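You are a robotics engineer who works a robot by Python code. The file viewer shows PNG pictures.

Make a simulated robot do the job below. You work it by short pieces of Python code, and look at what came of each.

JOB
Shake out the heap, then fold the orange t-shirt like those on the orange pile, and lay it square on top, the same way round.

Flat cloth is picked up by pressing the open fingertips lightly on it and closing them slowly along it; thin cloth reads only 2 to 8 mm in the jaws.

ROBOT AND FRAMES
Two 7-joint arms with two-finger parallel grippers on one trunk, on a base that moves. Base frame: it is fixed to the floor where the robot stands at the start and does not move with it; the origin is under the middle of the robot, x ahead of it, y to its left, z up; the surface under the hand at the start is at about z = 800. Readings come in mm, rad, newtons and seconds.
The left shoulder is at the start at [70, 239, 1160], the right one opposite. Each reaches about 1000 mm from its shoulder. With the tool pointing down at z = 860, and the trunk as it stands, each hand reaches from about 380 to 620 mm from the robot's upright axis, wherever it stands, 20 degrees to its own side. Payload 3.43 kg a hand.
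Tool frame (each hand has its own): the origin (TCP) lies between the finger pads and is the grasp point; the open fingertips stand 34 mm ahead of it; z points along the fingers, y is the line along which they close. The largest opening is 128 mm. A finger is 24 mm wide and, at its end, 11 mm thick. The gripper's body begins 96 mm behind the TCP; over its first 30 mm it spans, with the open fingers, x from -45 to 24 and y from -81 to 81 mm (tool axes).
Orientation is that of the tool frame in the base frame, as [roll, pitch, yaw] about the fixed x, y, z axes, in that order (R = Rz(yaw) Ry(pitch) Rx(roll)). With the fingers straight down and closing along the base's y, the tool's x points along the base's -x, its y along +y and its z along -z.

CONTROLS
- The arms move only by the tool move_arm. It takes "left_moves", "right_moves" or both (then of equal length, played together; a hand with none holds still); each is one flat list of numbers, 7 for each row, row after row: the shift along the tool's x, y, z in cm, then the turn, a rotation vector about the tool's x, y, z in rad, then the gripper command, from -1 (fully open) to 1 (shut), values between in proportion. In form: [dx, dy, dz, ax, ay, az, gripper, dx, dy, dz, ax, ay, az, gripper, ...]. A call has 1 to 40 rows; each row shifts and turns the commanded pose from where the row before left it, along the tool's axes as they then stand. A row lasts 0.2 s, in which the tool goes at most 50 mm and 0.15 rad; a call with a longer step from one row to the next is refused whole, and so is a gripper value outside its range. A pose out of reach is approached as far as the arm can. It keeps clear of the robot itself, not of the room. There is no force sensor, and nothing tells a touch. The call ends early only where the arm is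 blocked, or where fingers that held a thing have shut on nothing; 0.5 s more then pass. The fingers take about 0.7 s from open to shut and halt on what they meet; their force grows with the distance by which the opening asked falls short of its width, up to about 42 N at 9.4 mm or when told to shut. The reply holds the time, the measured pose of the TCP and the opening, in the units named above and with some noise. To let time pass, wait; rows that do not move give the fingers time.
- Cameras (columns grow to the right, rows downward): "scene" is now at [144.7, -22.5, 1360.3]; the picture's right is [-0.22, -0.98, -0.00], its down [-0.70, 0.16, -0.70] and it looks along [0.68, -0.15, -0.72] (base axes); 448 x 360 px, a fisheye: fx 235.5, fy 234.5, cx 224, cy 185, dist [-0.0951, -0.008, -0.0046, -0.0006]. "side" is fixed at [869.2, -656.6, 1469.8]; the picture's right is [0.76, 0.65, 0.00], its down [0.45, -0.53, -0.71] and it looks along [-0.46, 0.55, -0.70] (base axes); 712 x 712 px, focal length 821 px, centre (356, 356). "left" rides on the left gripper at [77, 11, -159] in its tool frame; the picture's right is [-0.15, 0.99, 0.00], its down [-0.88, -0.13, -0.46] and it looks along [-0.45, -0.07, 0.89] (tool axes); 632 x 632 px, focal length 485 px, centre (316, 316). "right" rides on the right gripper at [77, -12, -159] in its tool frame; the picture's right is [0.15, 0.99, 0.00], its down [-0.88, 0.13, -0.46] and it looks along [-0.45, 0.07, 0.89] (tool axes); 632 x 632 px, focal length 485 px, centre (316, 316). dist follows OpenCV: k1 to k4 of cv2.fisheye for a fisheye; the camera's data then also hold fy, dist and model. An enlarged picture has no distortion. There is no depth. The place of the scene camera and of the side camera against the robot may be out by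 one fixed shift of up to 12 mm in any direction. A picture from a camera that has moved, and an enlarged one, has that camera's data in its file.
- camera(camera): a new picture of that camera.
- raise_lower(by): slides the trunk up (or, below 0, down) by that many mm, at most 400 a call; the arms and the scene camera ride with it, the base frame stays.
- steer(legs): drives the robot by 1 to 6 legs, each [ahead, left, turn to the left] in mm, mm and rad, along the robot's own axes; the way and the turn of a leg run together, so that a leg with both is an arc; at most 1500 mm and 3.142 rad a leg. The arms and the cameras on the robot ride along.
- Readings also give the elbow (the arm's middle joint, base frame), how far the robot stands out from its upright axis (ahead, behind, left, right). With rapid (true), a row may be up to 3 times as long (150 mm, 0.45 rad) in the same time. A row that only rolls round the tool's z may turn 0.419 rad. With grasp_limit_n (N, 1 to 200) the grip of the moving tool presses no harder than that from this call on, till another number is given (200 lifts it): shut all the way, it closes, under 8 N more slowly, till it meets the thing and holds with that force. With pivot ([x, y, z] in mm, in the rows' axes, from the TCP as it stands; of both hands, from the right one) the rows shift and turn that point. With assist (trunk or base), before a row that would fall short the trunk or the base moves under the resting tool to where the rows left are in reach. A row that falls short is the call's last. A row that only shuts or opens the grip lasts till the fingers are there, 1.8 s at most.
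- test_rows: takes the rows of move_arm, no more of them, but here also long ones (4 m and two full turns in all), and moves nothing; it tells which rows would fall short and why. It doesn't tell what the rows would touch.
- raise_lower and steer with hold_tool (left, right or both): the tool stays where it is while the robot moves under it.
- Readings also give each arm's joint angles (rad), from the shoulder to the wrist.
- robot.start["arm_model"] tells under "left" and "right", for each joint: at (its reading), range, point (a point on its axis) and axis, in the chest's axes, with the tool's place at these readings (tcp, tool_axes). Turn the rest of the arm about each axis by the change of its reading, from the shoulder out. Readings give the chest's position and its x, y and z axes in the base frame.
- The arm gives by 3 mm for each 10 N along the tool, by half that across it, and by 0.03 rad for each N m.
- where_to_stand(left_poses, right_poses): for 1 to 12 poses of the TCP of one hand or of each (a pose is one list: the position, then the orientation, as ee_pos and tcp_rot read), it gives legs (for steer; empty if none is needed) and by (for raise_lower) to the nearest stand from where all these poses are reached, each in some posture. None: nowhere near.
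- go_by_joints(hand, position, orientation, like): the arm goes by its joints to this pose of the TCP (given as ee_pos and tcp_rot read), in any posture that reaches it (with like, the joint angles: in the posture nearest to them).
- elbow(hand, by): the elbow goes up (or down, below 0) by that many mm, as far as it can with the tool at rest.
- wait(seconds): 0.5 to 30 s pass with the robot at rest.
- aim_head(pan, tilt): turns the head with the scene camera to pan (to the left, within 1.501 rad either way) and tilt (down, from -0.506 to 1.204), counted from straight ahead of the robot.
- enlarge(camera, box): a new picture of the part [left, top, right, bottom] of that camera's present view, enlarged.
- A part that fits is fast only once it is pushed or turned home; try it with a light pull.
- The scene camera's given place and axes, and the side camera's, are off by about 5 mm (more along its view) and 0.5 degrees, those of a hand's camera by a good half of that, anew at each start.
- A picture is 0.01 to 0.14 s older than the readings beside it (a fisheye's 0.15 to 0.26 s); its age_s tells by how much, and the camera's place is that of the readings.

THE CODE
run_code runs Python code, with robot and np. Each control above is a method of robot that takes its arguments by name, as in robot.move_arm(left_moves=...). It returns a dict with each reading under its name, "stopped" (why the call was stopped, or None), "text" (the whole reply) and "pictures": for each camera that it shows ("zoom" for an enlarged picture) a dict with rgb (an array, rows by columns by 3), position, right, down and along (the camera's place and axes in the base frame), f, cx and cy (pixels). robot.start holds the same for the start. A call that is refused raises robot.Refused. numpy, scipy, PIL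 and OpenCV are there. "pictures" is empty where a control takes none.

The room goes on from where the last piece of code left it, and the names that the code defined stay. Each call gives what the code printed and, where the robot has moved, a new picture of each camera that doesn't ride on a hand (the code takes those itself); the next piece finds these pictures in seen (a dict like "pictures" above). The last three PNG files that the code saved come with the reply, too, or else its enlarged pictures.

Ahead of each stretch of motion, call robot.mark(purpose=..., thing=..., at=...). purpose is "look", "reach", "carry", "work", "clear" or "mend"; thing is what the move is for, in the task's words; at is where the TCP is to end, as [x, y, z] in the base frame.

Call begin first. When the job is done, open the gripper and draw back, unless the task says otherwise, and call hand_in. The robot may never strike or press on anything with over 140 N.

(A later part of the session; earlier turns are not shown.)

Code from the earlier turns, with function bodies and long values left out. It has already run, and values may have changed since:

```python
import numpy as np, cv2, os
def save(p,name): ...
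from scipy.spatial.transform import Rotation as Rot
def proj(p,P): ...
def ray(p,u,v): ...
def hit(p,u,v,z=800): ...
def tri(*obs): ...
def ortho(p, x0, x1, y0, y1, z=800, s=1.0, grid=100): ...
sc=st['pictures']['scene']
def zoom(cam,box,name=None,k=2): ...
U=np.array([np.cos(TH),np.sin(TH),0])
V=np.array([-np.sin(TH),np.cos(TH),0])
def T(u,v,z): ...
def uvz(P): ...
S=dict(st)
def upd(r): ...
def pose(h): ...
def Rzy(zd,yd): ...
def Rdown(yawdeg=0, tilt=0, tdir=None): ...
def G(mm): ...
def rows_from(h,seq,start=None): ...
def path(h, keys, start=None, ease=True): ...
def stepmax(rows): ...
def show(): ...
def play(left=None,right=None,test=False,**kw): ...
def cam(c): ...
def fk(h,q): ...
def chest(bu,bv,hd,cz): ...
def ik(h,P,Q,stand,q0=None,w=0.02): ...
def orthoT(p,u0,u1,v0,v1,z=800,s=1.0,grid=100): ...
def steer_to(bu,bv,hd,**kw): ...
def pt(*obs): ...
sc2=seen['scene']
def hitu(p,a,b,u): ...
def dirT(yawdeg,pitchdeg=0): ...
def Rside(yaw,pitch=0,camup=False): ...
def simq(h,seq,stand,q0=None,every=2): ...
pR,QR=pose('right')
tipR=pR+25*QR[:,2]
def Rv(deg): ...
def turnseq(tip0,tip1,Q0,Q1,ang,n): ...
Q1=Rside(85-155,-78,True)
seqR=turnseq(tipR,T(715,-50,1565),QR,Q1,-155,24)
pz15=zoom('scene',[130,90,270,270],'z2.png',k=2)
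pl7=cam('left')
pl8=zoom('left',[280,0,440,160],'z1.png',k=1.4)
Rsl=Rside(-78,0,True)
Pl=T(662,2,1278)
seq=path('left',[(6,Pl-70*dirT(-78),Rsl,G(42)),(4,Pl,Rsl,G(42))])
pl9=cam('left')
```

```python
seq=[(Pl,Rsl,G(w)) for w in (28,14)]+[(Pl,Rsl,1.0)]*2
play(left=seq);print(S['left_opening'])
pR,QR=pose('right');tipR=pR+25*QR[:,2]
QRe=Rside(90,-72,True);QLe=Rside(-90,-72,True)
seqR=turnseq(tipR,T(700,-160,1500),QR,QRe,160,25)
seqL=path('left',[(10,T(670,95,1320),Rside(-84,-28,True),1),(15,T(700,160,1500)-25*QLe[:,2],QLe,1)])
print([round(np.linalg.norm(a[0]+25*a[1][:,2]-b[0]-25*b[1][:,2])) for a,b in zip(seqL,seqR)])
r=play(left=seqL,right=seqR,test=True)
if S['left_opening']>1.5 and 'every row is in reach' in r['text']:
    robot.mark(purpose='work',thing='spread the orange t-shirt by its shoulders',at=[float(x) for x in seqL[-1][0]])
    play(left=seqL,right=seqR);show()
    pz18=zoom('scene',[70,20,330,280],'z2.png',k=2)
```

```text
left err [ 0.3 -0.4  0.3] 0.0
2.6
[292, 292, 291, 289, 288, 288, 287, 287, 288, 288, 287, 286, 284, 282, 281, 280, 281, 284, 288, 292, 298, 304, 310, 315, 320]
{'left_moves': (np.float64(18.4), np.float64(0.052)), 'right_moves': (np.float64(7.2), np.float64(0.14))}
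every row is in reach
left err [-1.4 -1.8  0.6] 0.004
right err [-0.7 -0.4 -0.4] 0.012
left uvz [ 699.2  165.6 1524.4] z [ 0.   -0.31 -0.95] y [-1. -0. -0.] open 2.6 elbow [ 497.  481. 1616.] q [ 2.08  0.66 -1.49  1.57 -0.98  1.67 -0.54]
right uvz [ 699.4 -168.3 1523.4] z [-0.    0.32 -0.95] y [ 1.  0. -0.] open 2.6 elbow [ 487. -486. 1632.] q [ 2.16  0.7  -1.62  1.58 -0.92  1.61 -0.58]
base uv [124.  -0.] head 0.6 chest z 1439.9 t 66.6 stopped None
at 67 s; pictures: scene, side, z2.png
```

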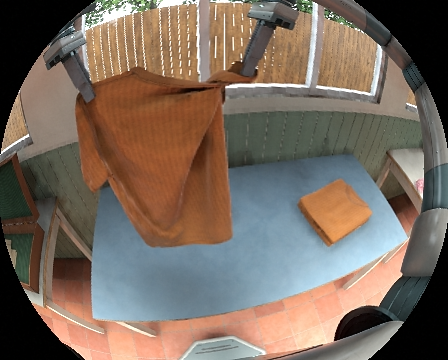

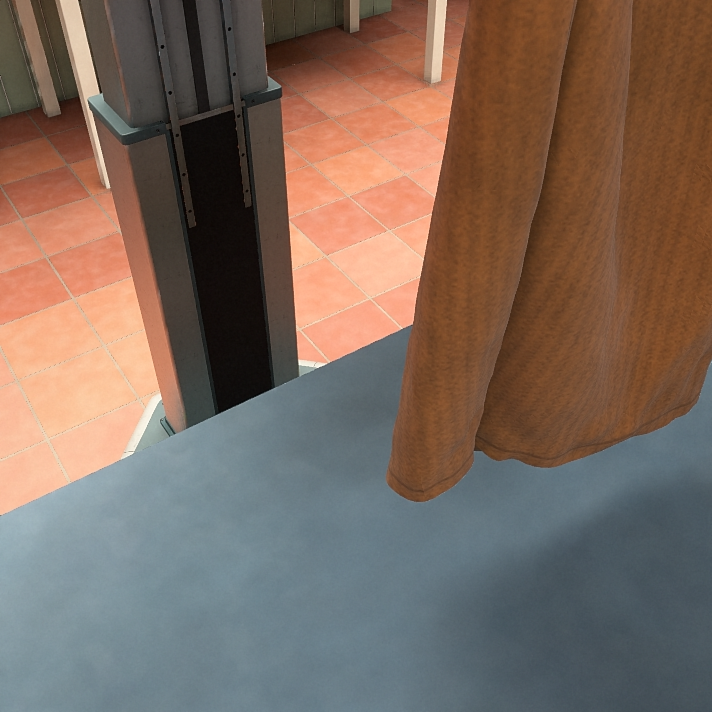

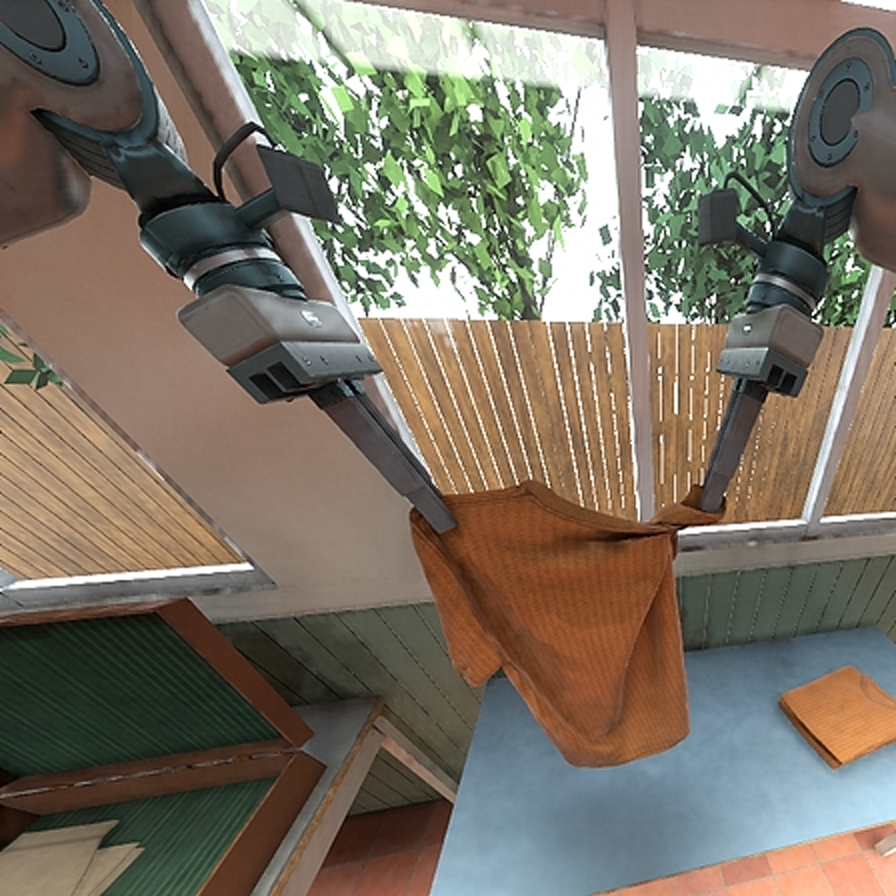

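```python
pz19=zoom('scene',[170,40,280,150],'z1.png',k=2)
pl10=cam('left');save(cv2.resize(pl10['rgb'],None,fx=1.3,fy=1.3),'l.png')
pr6=cam('right');save(cv2.resize(pr6['rgb'],None,fx=1.3,fy=1.3),'r.png')
```

```text
at 73 s; pictures: z1.png, l.png, r.png
```

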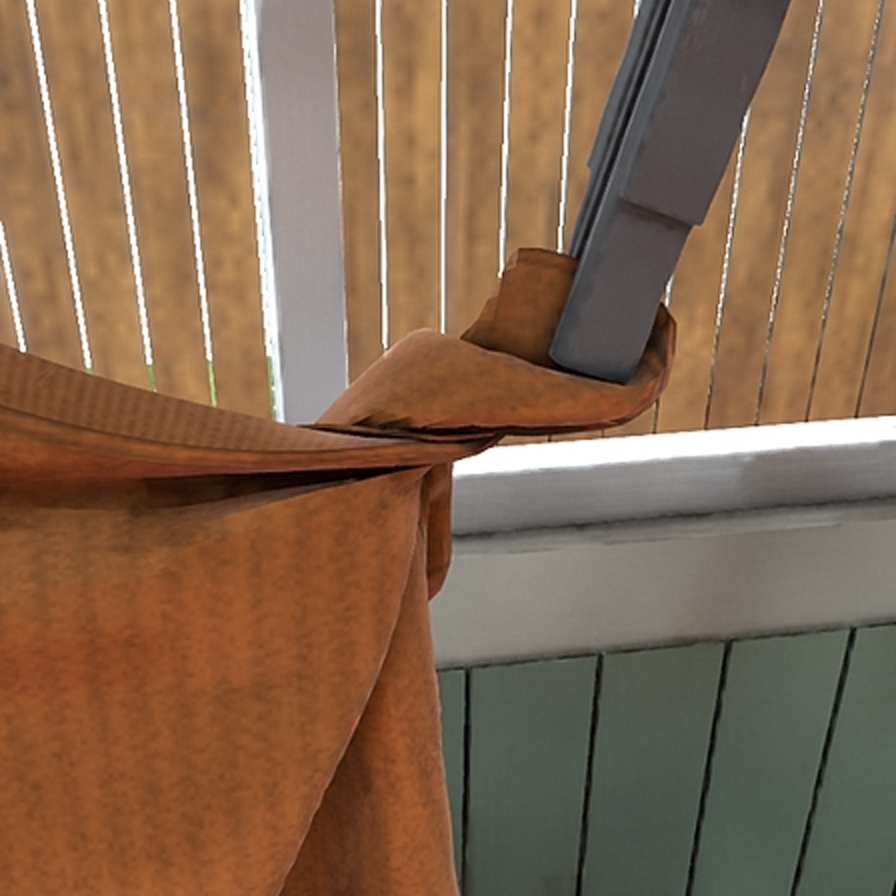

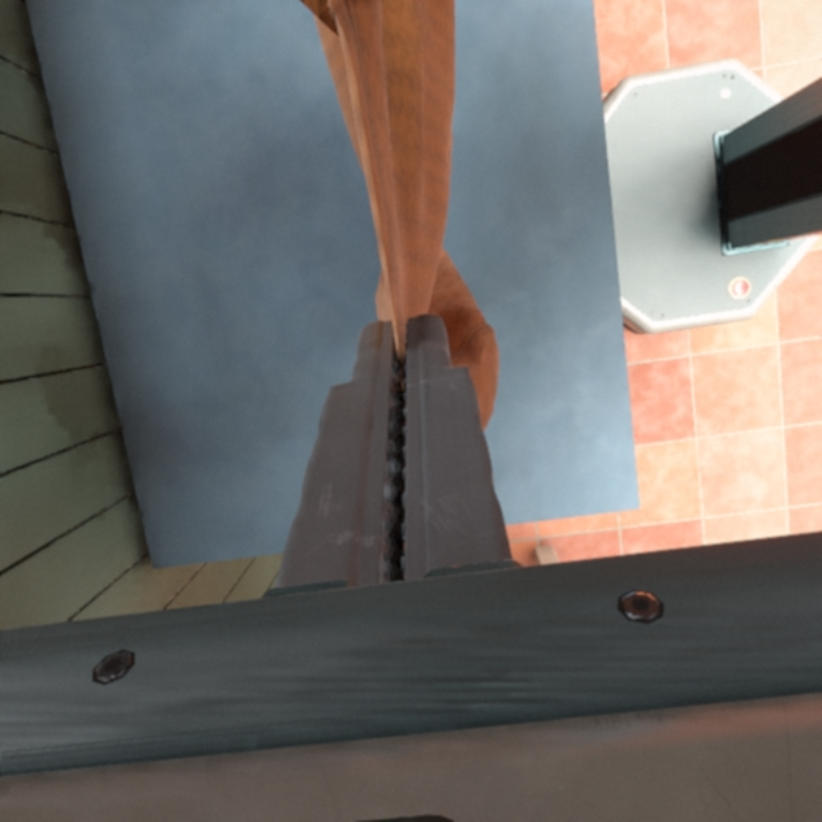

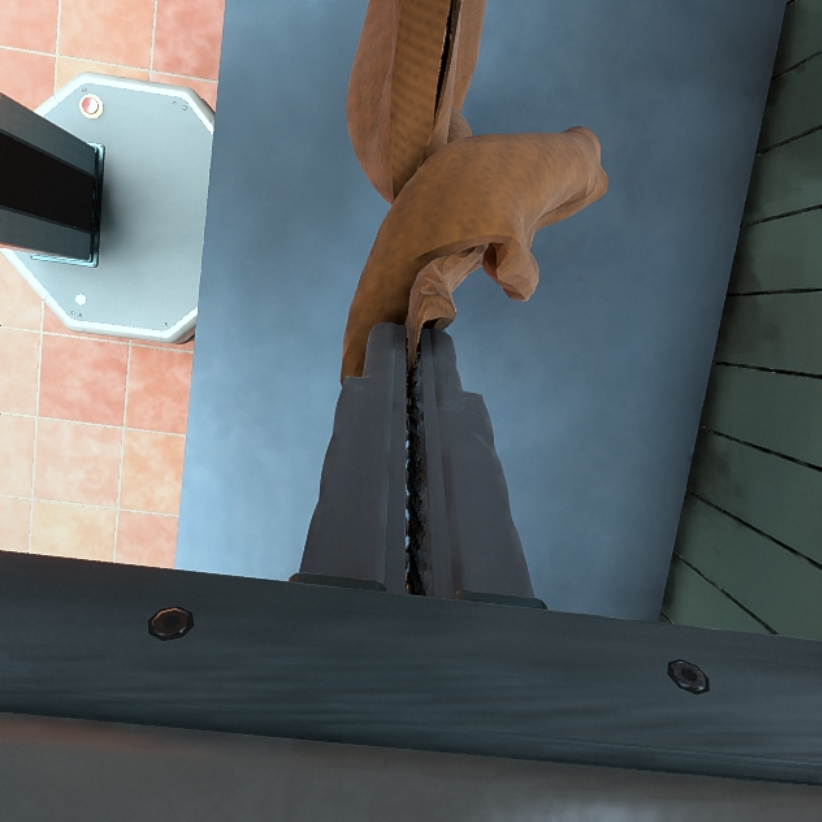

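```python
pz20=zoom('scene',[115,45,225,125],'z1.png',k=2)
pr7=zoom('right',[230,0,430,200],'z2.png',k=1.3)
pl11=zoom('left',[200,0,400,200],'z3.png',k=1.3)
```

```text
at 74 s; pictures: z1.png, z2.png, z3.png
```

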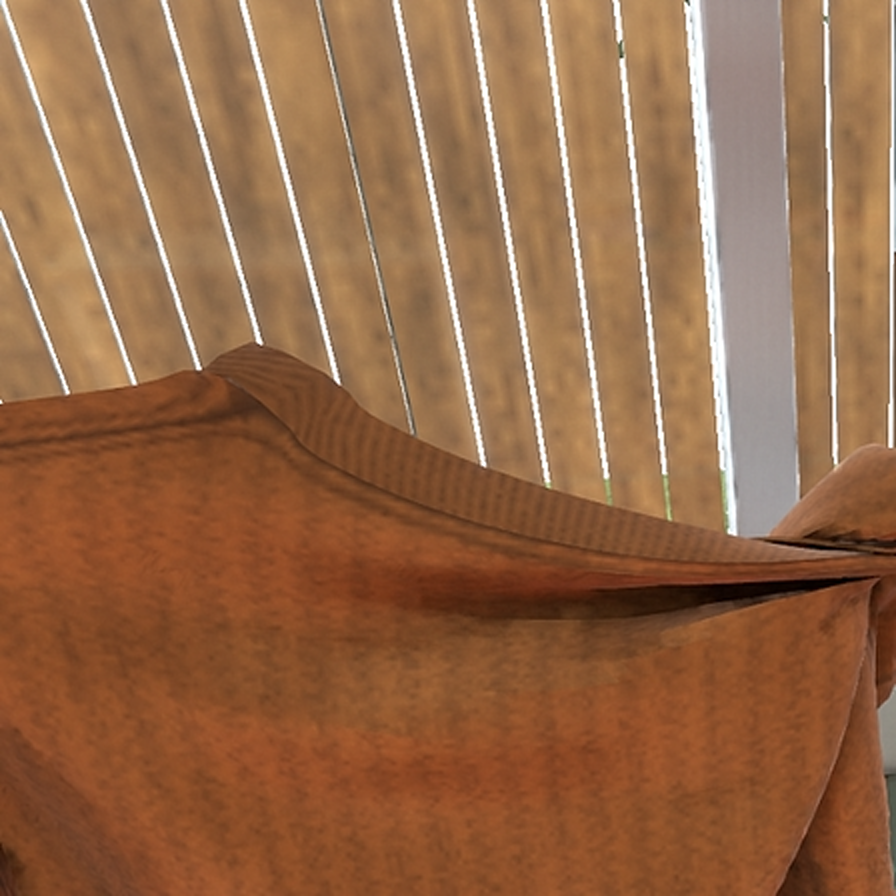

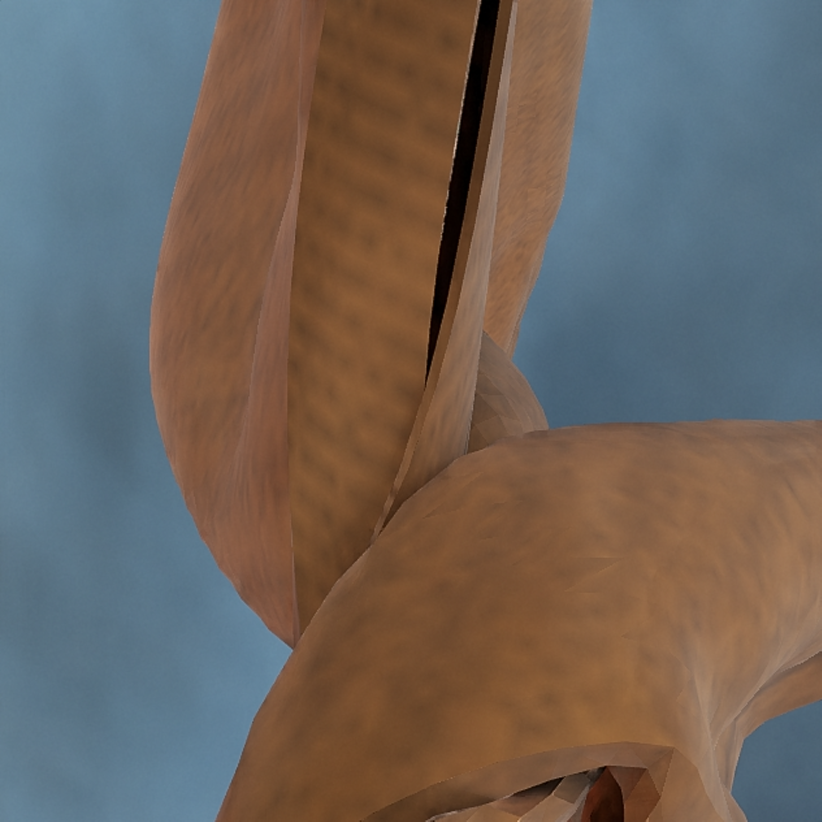

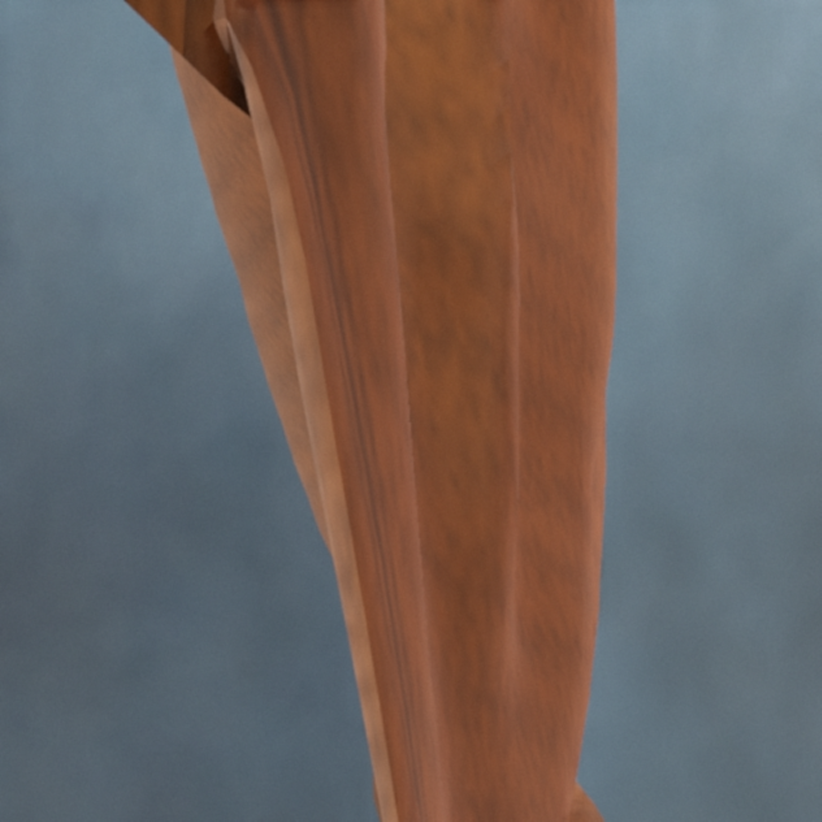

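```python
pR,QR=pose('right');tipR=pR+25*QR[:,2]
stand=(124,0,0.6,1440)
for yaw,pit in((60,-10),(68,-10),(68,0)):
    Qh=Rside(yaw,pit,True)
    seqR=turnseq(tipR,T(700,-130,1490),QR,Qh,0,11)
    print(yaw,pit,stepmax(rows_from('right',seqR)));simq('right',seqR,stand,every=5)
play(right=seqR,test=True)
```

```text
60 -10 (np.float64(4.4), np.float64(0.134))
r 0 [ 2.13  0.73 -1.61  1.6  -0.92  1.56 -0.58] 0.0 0.0 [ 484. -494. 1623.]
r 5 [ 1.99  1.03 -1.54  1.93 -0.96  0.97 -0.4 ] 0.0 0.0 [ 422. -584. 1545.]
r 10 [ 1.88  1.2  -1.65  2.22 -1.29  0.27 -0.06] 0.0 0.0 [ 372. -623. 1496.]
68 -10 (np.float64(4.2), np.float64(0.128))
r 0 [ 2.13  0.73 -1.61  1.59 -0.92  1.56 -0.59] 0.0 0.0 [ 485. -494. 1623.]
r 5 [ 1.96  1.01 -1.51  1.87 -0.88  1.02 -0.51] 0.0 0.0 [ 431. -580. 1541.]
r 10 [ 1.7   1.18 -1.45  2.11 -0.81  0.42 -0.59] 0.0 0.0 [ 386. -619. 1470.]
68 0 (np.float64(4.8), np.float64(0.147))
r 0 [ 2.13  0.73 -1.61  1.59 -0.92  1.55 -0.59] 0.0 0.0 [ 484. -495. 1621.]
r 5 [ 1.9   1.05 -1.49  1.89 -0.84  0.94 -0.57] 0.0 0.0 [ 422. -590. 1524.]
r 10 [ 1.43  1.19 -1.25  2.13 -0.59  0.3  -0.9 ] 0.0 0.0 [ 383. -621. 1426.]
{'right_moves': (np.float64(4.8), np.float64(0.147))}
every row is in reach
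at 74 s; pictures: scene, side
```

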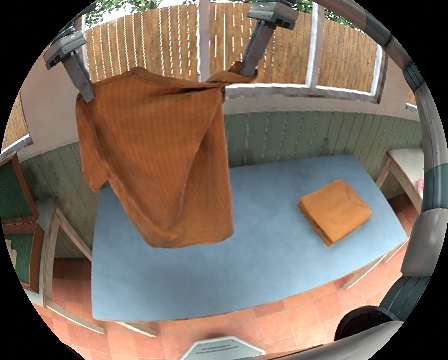

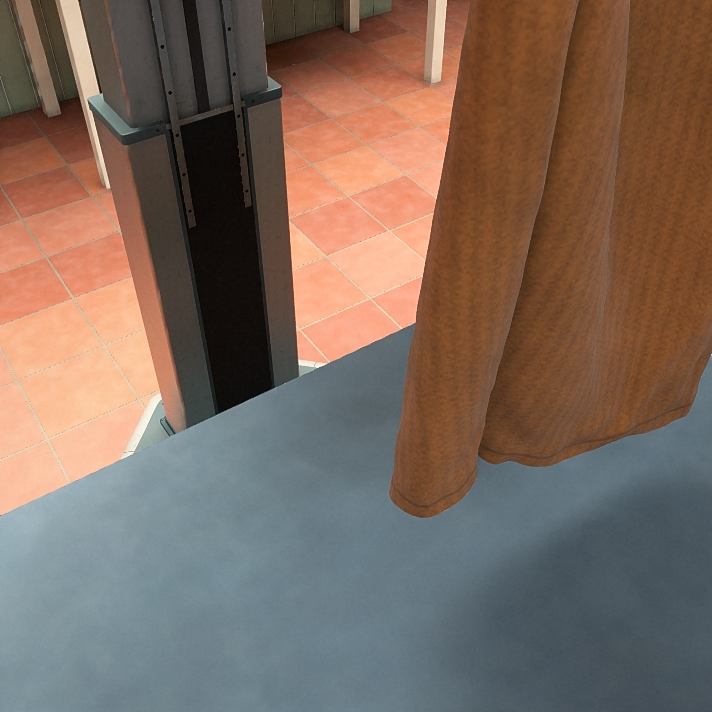

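```python
robot.mark(purpose='mend',thing='untwist the right shoulder of the orange t-shirt',at=[float(x) for x in T(690,-155,1492)])
Qh=Rside(68,-3,True)
seqR=turnseq(tipR,T(700,-130,1490),QR,Qh,0,12)
play(right=seqR);show()
def cfk(h,q):
    c=np.array(S['chest position']);C=np.array(S['chest axes']).T
    p,R,pts=fk(h,q);return C@p+c,C@R,pts@C.T+c
q=np.array(S['right_joint angles']);p,R,_=cfk('right',q);print('fk err',(p-pose('right')[0]).round(1))
q2=q.copy();q2[4]+=np.pi;q2[5]*=-1;q2[6]+=np.pi;print(q2)
tl=pose('left')[0]+25*pose('left')[1][:,2]
for s in np.linspace(0,1,9):
    p,R,_=cfk('right',q+(q2-q)*s);t=p+25*R[:,2];print(uvz(t).round(0),round(np.linalg.norm(t-tl)),uvz(R[:,0]).round(2))
```

```text
right err [ 0.4  0.3 -1. ] 0.01
left uvz [ 699.6  165.3 1524.4] z [ 0.   -0.31 -0.95] y [-1. -0. -0.] open 2.6 elbow [ 497.  480. 1616.] q [ 2.08  0.66 -1.49  1.56 -0.99  1.68 -0.54]
right uvz [ 691.  -152.8 1490.3] z [ 0.38  0.92 -0.06] y [ 0.93 -0.38  0.  ] open 2.6 elbow [ 382. -625. 1443.] q [ 1.55  1.2  -1.34  2.15 -0.72  0.32 -0.74]
base uv [124.  -0.] head 0.6 chest z 1440.1 t 77.7 stopped None
fk err [-3.9  3.6  2.6]
[ 1.546       1.199      -1.34        2.15        2.41759265 -0.318
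  2.40659265]
[ 696. -127. 1491.] 285 [0.01 0.06 1.  ]
[ 695. -127. 1526.] 286 [ 0.62 -0.31  0.72]
[ 707. -136. 1551.] 298 [ 0.9  -0.43  0.02]
[ 725. -147. 1560.] 312 [ 0.69 -0.23 -0.69]
[ 742. -157. 1553.] 321 [ 0.1   0.15 -0.98]
[ 751. -159. 1534.] 323 [-0.53  0.48 -0.7 ]
[ 746. -154. 1512.] 316 [-0.82  0.57  0.  ]
[ 727. -142. 1495.] 301 [-0.6   0.38  0.71]
[ 696. -127. 1491.] 285 [0.01 0.06 1.  ]
at 78 s; pictures: scene, side
```

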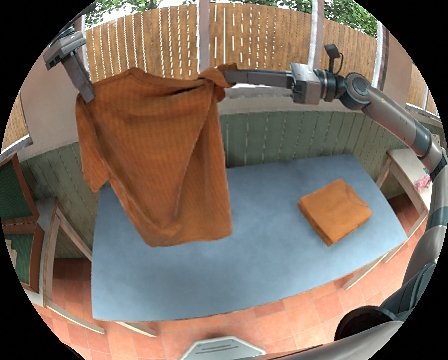

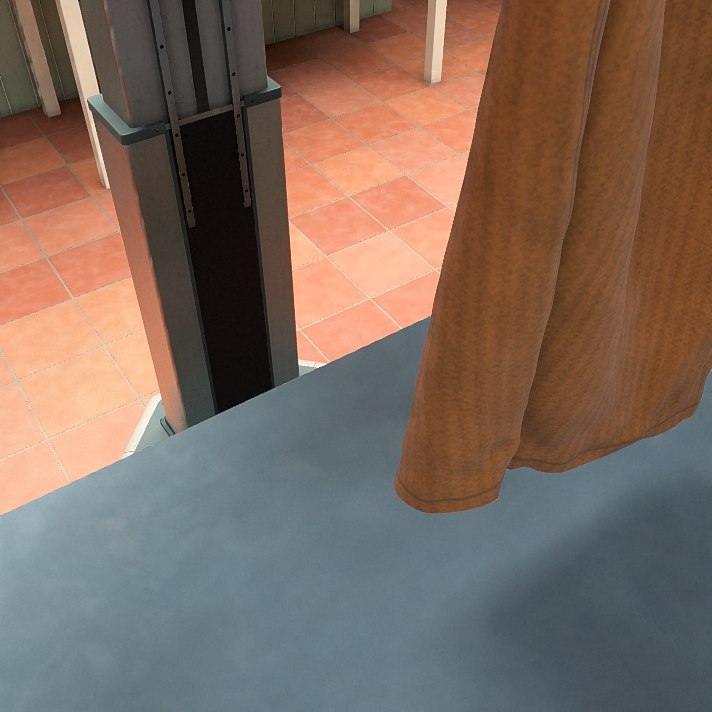

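```python
p0,R0,_=cfk('right',q);pm,Rm=pose('right')
q2[5]=-0.38
p2,R2,_=cfk('right',q2);p2=p2+(pm-p0);R2=Rot.from_matrix(R2@R0.T@Rm)
print(uvz(p2))
try:
    r=upd(robot.go_by_joints(hand='right',position=[float(x) for x in p2],orientation=[float(x) for x in R2.as_euler('xyz')],like=[float(x) for x in q2]))
    print(r['text']);show()
except robot.Refused as e: print('refused',e)
pz21=zoom('scene',[70,30,330,260],'z1.png',k=2)
```

```text
[ 681.57444737 -150.11818544 1479.37219605]
refused it found no way there; nothing moved
at 78 s; pictures: scene, side, z1.png
```

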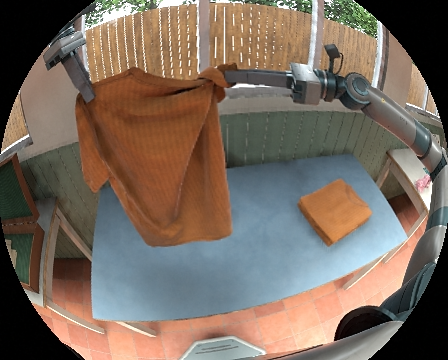

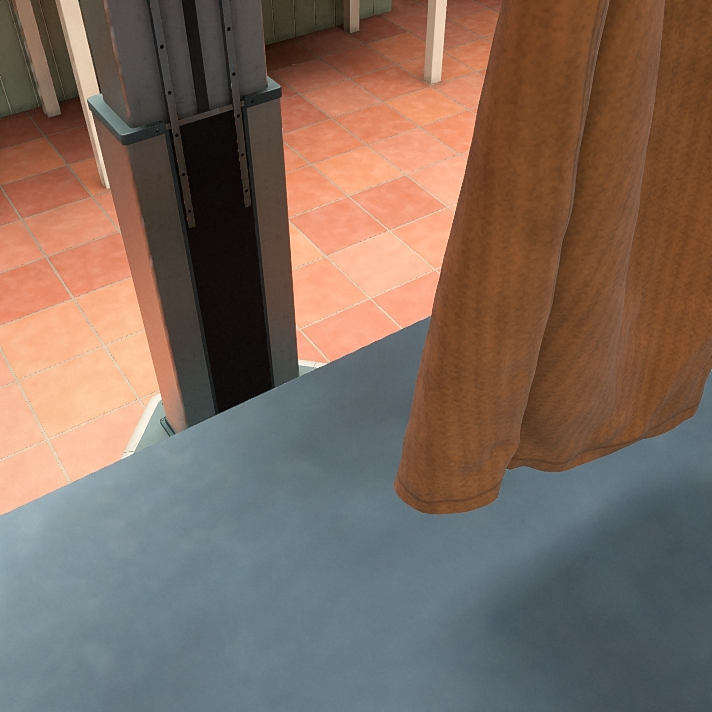

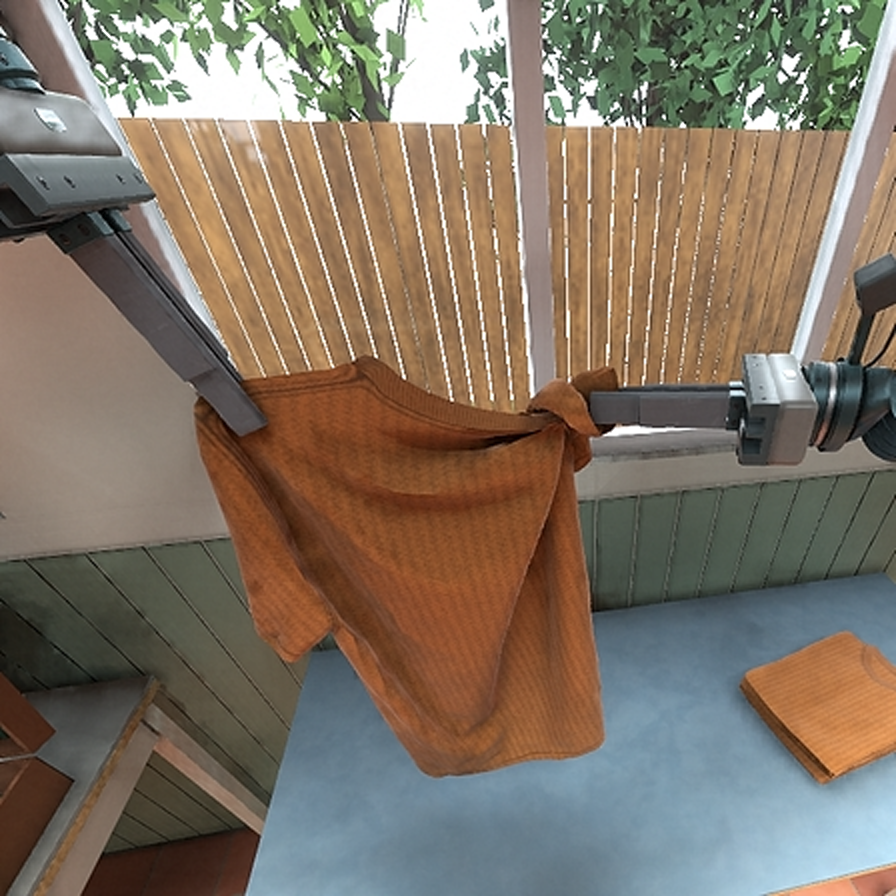

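```python
def jpath(qs,n):
    out=[]
    qs=np.array(qs);t=np.linspace(0,1,len(qs))
    for s in np.linspace(0,1,n+1)[1:]:
        qq=np.array([np.interp(s,t,qs[:,i]) for i in range(7)]);p,R,_=cfk('right',qq)
        out.append((p+(pm-p0),R@R0.T@Rm,1.0))
    return out
q2[5]=-0.32
print('joint-like path');play(right=jpath([q,q2],40),test=True)
print('pure roll')
roll=[(pm,Rm@Rot.from_rotvec([0,0,a]).as_matrix(),1.0) for a in np.linspace(0,2*np.pi,21)[1:]]
play(right=roll,test=True)
qa=q.copy();qa[5]=-0.3;qa[6]+=np.pi*0.6
qb=q2.copy()
print('cross then cone');play(right=jpath([q,qa,(qa+qb)/2,qb],39),test=True)
```

```text
joint-like path
{'right_moves': (np.float64(6.8), np.float64(0.158))}
every row is in reach
pure roll
{'right_moves': (np.float64(0.0), np.float64(0.314))}
right hand would fall short: row 18, 19, 20 (row 18: joint 3, 7 at its end (1 is at the shoulder); short by 3.0 mm and 0.209 rad; another posture of the arm reaches the last pose; with assist the robot looks for a place from which the rows are in reach)
cross then cone
{'right_moves': (np.float64(11.2), np.float64(0.168))}
every row is in reach
at 78 s; pictures: scene, side
```

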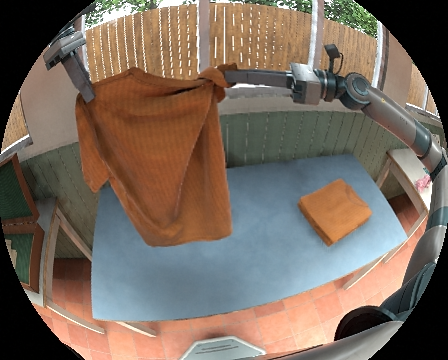

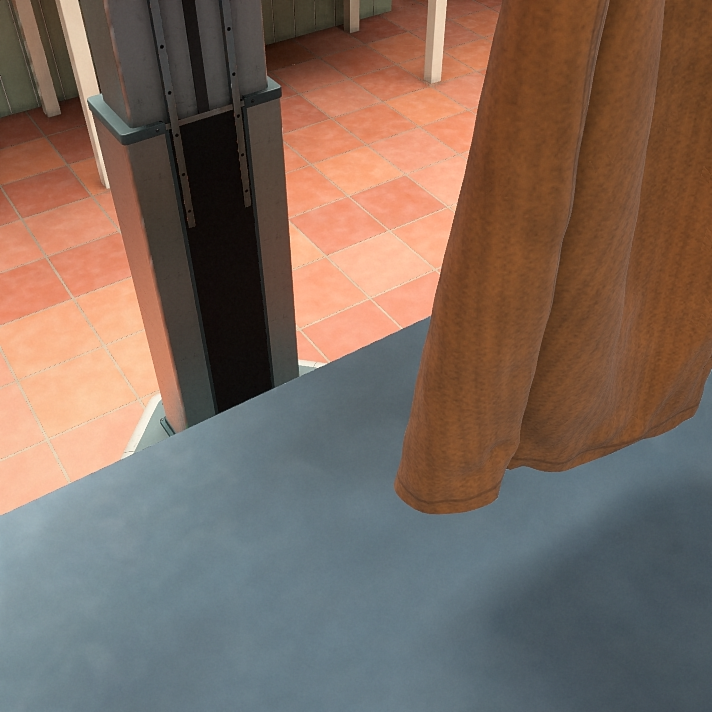

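```python
tipm=pm+25*Rm[:,2]
play(right=jpath([q,q2],28)+turnseq(tipm,T(700,-175,1500),Rm,QRe,0,12),test=True)
full=jpath([q,q2],44)
play(right=full[:26]);show()
```

```text
{'right_moves': (np.float64(9.7), np.float64(0.226))}
every row is in reach
right err [0.2 0.2 1.1] 0.004
left uvz [ 699.5  165.2 1524.5] z [ 0.   -0.31 -0.95] y [-1. -0. -0.] open 2.6 elbow [ 497.  480. 1617.] q [ 2.08  0.66 -1.5   1.56 -0.98  1.67 -0.54]
right uvz [ 740.3 -181.6 1535.3] z [0.58 0.8  0.13] y [-0.72  0.43  0.54] open 2.6 elbow [ 382. -625. 1450.] q [ 1.6   1.2  -1.4   2.14  1.1  -0.04  1.16]
base uv [124.  -0.] head 0.6 chest z 1439.4 t 85.0 stopped None
at 85 s; pictures: scene, side
```

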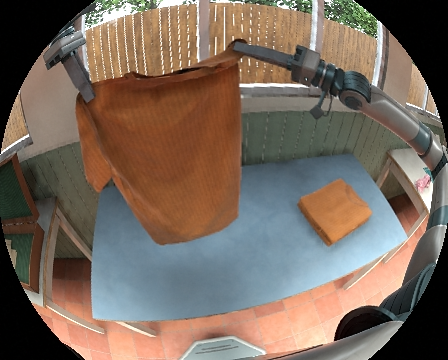

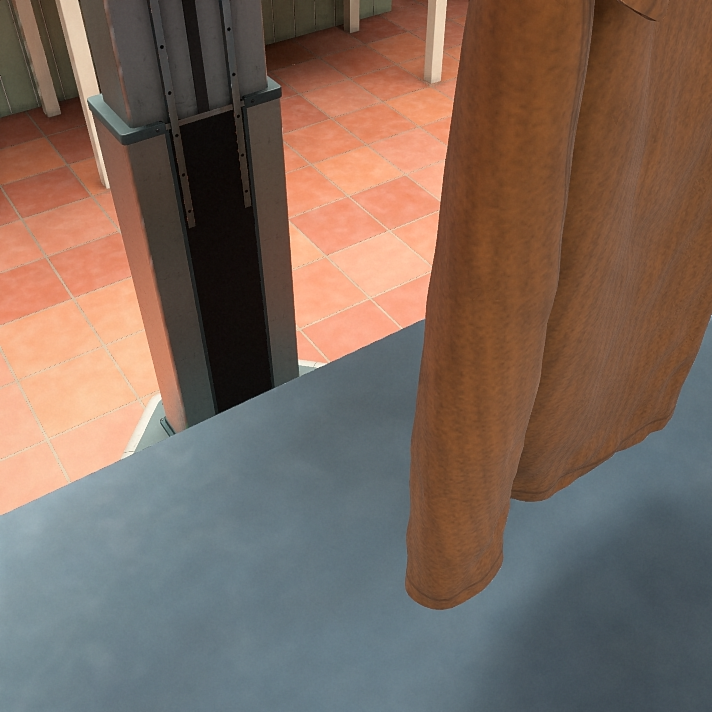

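```python
seqR=full[26:]+turnseq(tipm,T(700,-170,1500),Rm,QRe,0,12)
r=play(right=seqR,test=True)
if 'every row is in reach' in r['text']:
    play(right=seqR);show()
    pz21=zoom('scene',[70,40,290,260],'z1.png',k=2)
    pr6=cam('right');save(pr6,'r.png')
```

```text
{'right_moves': (np.float64(6.2), np.float64(0.146))}
every row is in reach
right err [ 0.5  1.  -0.2] 0.007
left uvz [ 699.5  166.  1524.3] z [ 0.   -0.31 -0.95] y [-1. -0. -0.] open 2.6 elbow [ 496.  480. 1617.] q [ 2.08  0.66 -1.5   1.56 -0.98  1.67 -0.54]
right uvz [ 700.2 -176.6 1523.6] z [-0.01  0.31 -0.95] y [ 1.   -0.   -0.01] open 2.6 elbow [ 486. -487. 1631.] q [ 2.15  0.7  -1.62  1.57  2.22 -1.64  2.56]
base uv [124.  -0.] head 0.6 chest z 1439.2 t 93.4 stopped None
at 95 s; pictures: scene, side, z1.png, r.png
```

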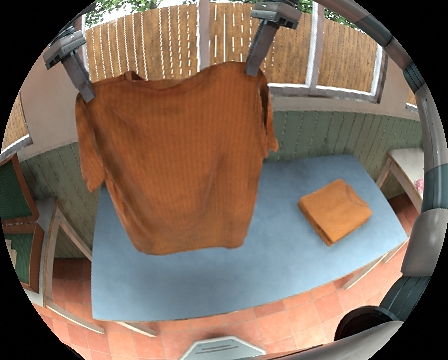

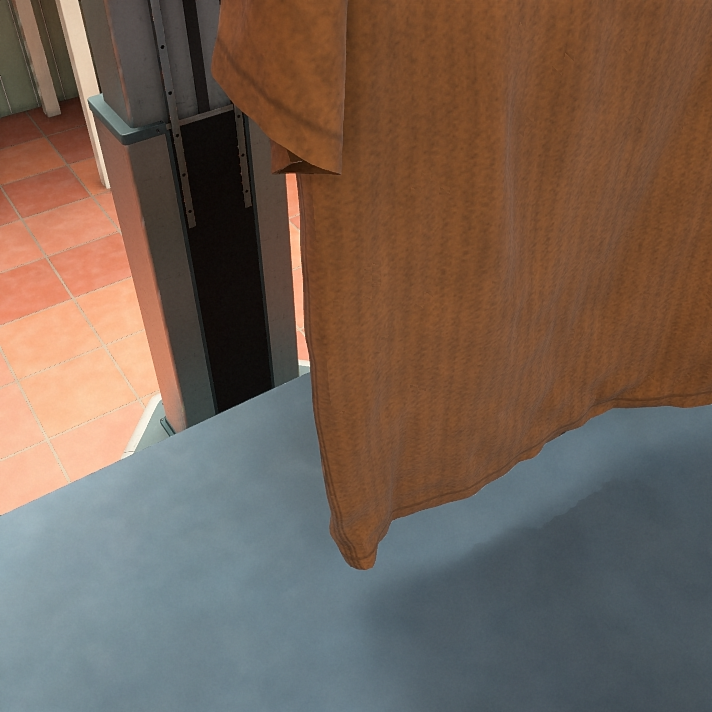

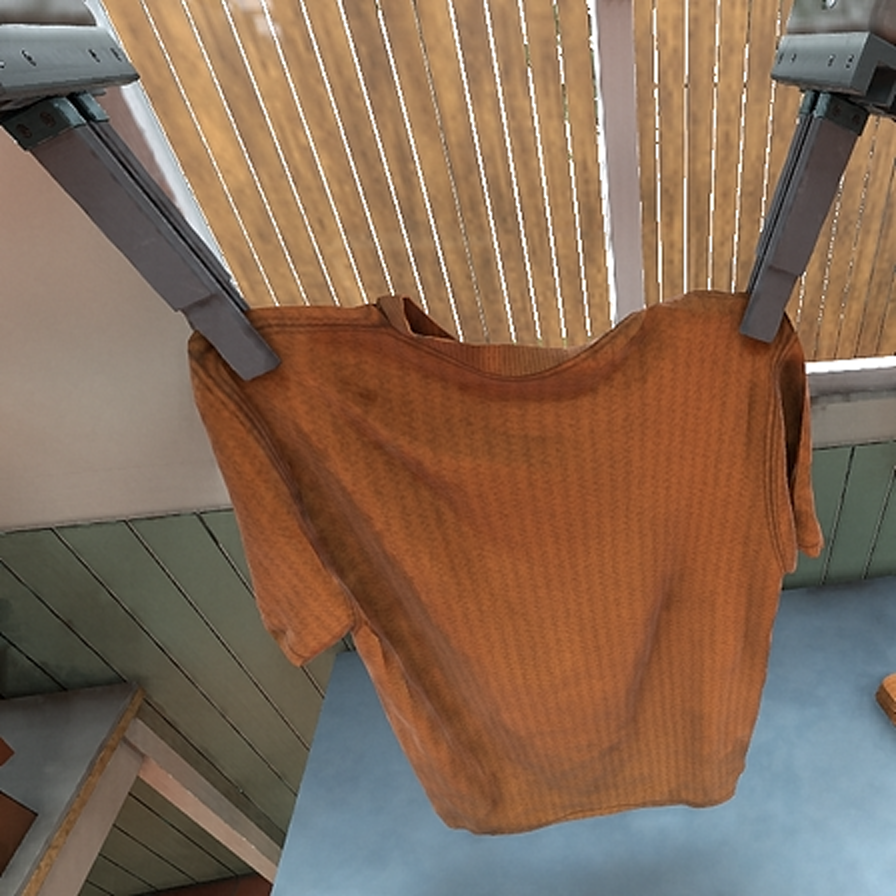

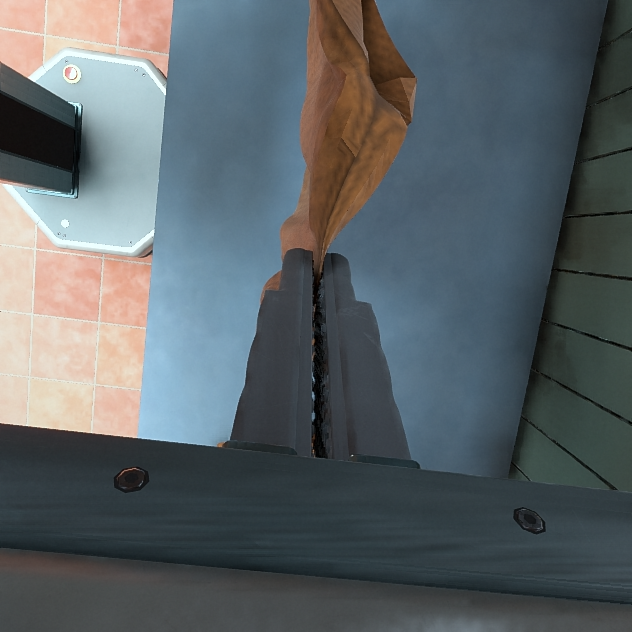

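```python
sc3=seen['scene'];sd4=seen['side']
pz22=zoom('scene',[118,45,228,115],'z1.png',k=2)
def orthoV(p,v0,v1,z0,z1,u,s=1.0,grid=50):
    q=dict(p)
    for k in('position','right','down','along'):
        a=uvz(p[k]);q[k]=np.array([a[2],a[1],-a[0]])
    return ortho(q,z0,z1,v0,v1,-u,s,grid)
save(orthoV(pz21,-400,400,800,1600,700,s=1.1),'o1.png')
pr7=zoom('right',[240,0,460,220],'z2.png',k=1.2)
```

```text
at 95 s; pictures: z1.png, o1.png, z2.png
```

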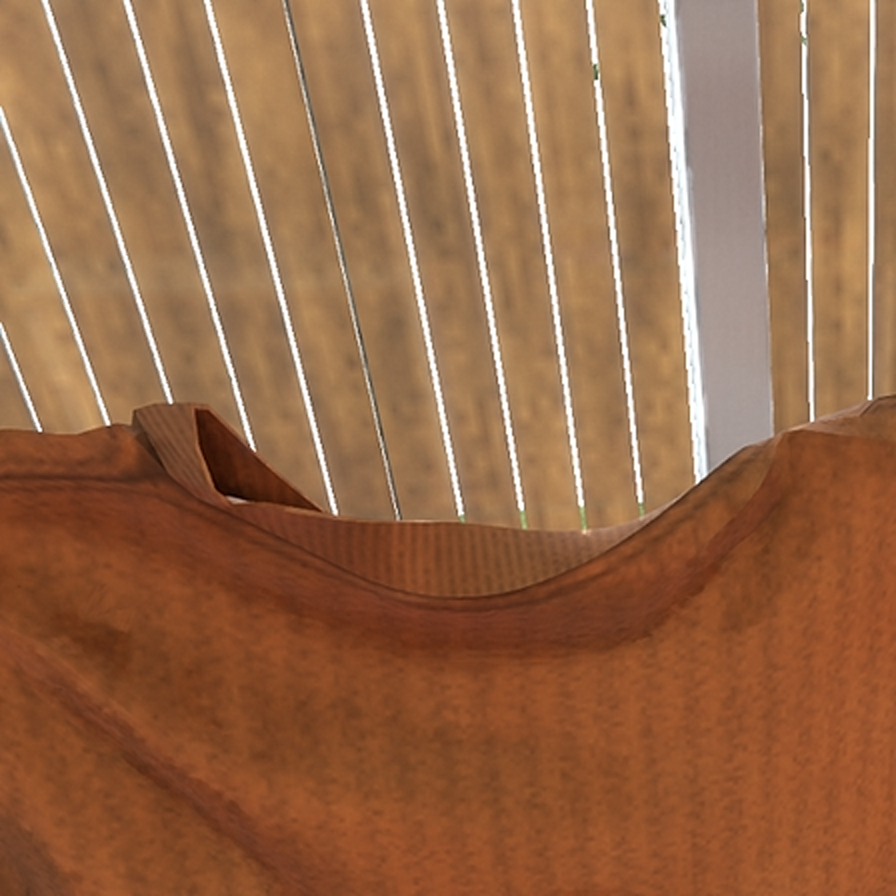

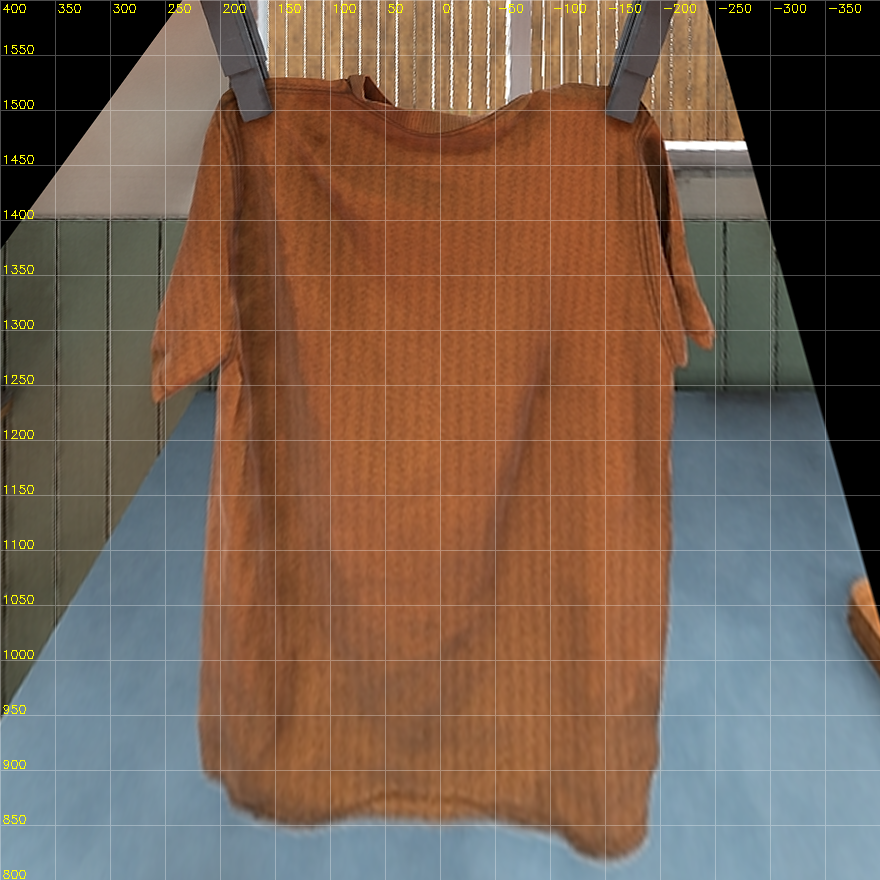

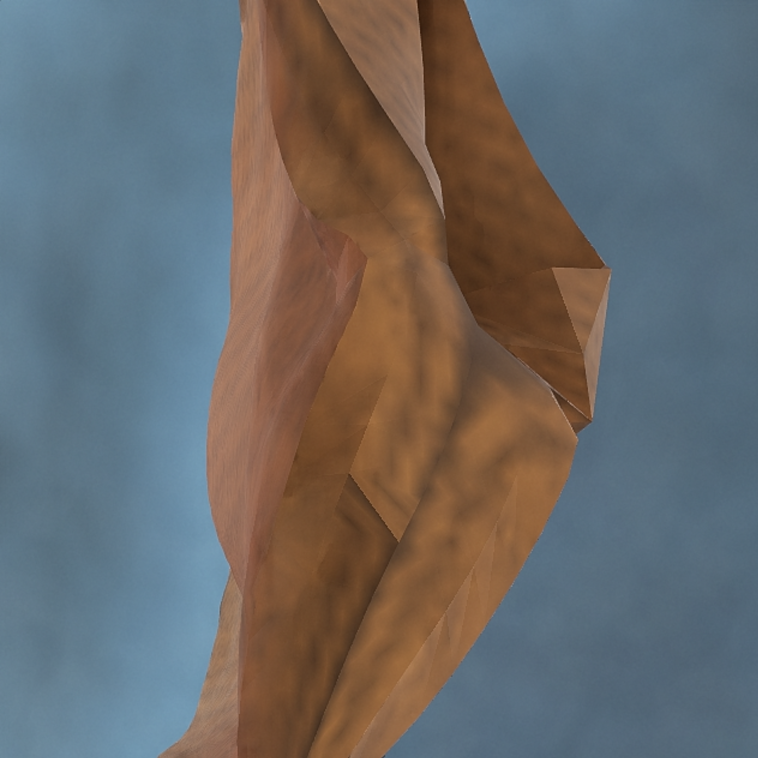

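```python
print('leg foot',uvz(hit(sc,160,298,0)).round(0), uvz(hit(sc2,156,336,0)).round(0))
for zb in(100,200,250):
    print(zb,[uvz(hit(pl10,a/1.3,b/1.3,zb)).round(0)[:2] for a,b in[(603,100),(630,76),(735,60),(780,95),(750,315),(650,332),(622,322)]])
save(orthoT(pl10,-300,700,-600,700,z=0,s=0.6),'o1.png')
def Rlay(h,lean,out=0):
    # closing along v, camera toward the other hand; lean: fingers toward the hem (-v); out: fingers toward +u
    R=Rdown(180 if h=='left' else 0)
    R=Rot.from_rotvec(-V*np.radians(out)).as_matrix()@R
    return Rot.from_rotvec(-U*np.radians(lean)).as_matrix()@R
print(uvz(Rlay('right',30,10)[:,2]).round(2),uvz(Rlay('right',0,0)[:,0]).round(2),uvz(Rlay('left',0,0)[:,0]).round(2))
qr0=np.array([2.15,0.7,-1.62,1.2,2.0,-1.6,1.0]);ql0=np.array([2.0,0.3,-1.5,1.6,-1.0,1.5,-2.0])
for cz in(1280,1340,1440):
  for (v,z,ln) in[(-350,1470,25),(-300,1470,25),(-150,1250,35),(-100,1000,40),(0,825,45),(50,825,35)]:
    o=[]
    for h,u,out,q0 in(('left',600,10,ql0),('right',935,12,qr0)):
        Q=Rlay(h,ln,out);rr=ik(h,T(u,v,z)-25*Q[:,2],Q,(200,0,0,cz),q0);o+=[rr[1],rr[2],rr[0].round(1)]
    print(cz,v,z,*o)
```

```text
leg foot [485. 430.   0.] [477. 423.   0.]
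100 [array([ 244., -283.]), array([ 178., -326.]), array([ -62., -324.]), array([-159., -233.]), array([-65., 264.]), array([178., 273.]), array([243., 239.])]
200 [array([ 272., -256.]), array([ 210., -296.]), array([ -15., -295.]), array([-106., -209.]), array([-18., 257.]), array([209., 265.]), array([271., 233.])]
250 [array([ 286., -243.]), array([ 226., -282.]), array([   9., -280.]), array([ -79., -197.]), array([  6., 253.]), array([225., 261.]), array([285., 230.])]
[ 0.17 -0.49 -0.85] [-1.  0.  0.] [ 1. -0.  0.]
1280 -350 1470 13.6 0.15 [ 2.9 -0.4 -2.3  1.2 -2.8 -1.  -2.3] 0.0 0.0 [ 2.3  0.3 -2.   0.7  1.6 -1.9  0.1]
1280 -300 1470 9.6 0.11 [ 2.9 -0.4 -2.3  1.1 -2.8 -1.2 -2.3] 0.0 0.0 [ 2.3  0.2 -1.9  0.7  1.6 -1.9  0.2]
1280 -150 1250 0.0 0.0 [ 2.9 -0.  -2.3  2.2 -2.5 -0.2 -2.9] 0.0 0.0 [ 2.1  0.1 -2.   1.1  1.6 -1.8  0.8]
1280 -100 1000 10.2 0.13 [ 2.1 -0.  -2.4  2.4 -2.8  0.6 -3. ] 0.0 0.0 [ 1.7 -0.  -2.   1.1  1.4 -1.7  1. ]
1280 0 825 49.1 0.48 [ 1.7 -0.  -2.5  2.3 -2.8  0.9 -3. ] 13.7 0.08 [ 1.1 -0.4 -1.6  0.5  0.6 -1.7  0.8]
1280 50 825 62.2 0.45 [ 1.7  0.1 -2.5  2.4 -2.8  1.1 -3. ] 14.6 0.09 [ 1.2 -0.4 -1.6  0.5  0.7 -1.6  0.9]
1340 -350 1470 12.9 0.14 [ 2.9 -0.4 -2.2  1.3 -2.8 -0.9 -2.3] 0.0 0.0 [ 2.2  0.4 -1.9  0.9  1.6 -1.9  0.3]
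1340 -300 1470 10.5 0.1 [ 2.9 -0.4 -2.3  1.3 -2.8 -1.  -2.3] 0.0 0.0 [ 2.2  0.3 -1.9  0.9  1.7 -1.9  0.4]
1340 -150 1250 0.0 0.0 [ 2.7 -0.  -2.3  2.3 -2.6 -0.  -3. ] 0.0 0.0 [ 2.   0.1 -2.   1.2  1.5 -1.8  0.9]
1340 -100 1000 13.9 0.19 [ 2.  -0.1 -2.4  2.3 -2.8  0.7 -3. ] 0.0 0.0 [ 1.6 -0.1 -2.1  1.   1.3 -1.7  1. ]
1340 0 825 57.2 0.55 [ 1.6 -0.  -2.5  2.2 -2.8  0.9 -3. ] 22.4 0.13 [ 1.1 -0.4 -1.6  0.4  0.5 -1.5  0.8]
1340 50 825 65.7 0.54 [ 1.6  0.1 -2.5  2.3 -2.8  1.1 -3. ] 22.6 0.13 [ 1.1 -0.4 -1.6  0.5  0.7 -1.5  0.9]
1440 -350 1470 18.6 0.15 [ 2.9 -0.4 -2.2  1.6 -2.8 -0.6 -2.4] 0.0 0.0 [ 2.2  0.5 -1.9  1.2  1.6 -1.8  0.5]
1440 -300 1470 3.1 0.05 [ 2.9 -0.4 -2.3  1.6 -2.8 -0.7 -2.4] 0.0 0.0 [ 2.1  0.4 -1.9  1.2  1.6 -1.8  0.6]
1440 -150 1250 0.0 0.0 [ 2.4 -0.1 -2.3  2.3 -2.7  0.3 -3. ] 0.0 0.0 [ 1.8  0.1 -2.   1.3  1.5 -1.7  1. ]
1440 -100 1000 18.4 0.28 [ 1.8 -0.2 -2.5  2.2 -2.8  0.7 -3. ] 0.0 0.0 [ 1.4 -0.1 -2.1  0.8  1.2 -1.6  1. ]
1440 0 825 61.7 0.68 [ 1.4  0.  -2.5  2.  -2.8  0.9 -3. ] 42.5 0.24 [ 0.9 -0.4 -1.6  0.3  0.4 -1.3  0.9]
1440 50 825 65.0 0.69 [ 1.4  0.1 -2.5  2.1 -2.8  1.  -3. ] 41.7 0.22 [ 1.  -0.4 -1.6  0.4  0.6 -1.2  0.9]
at 95 s; pictures: o1.png
```

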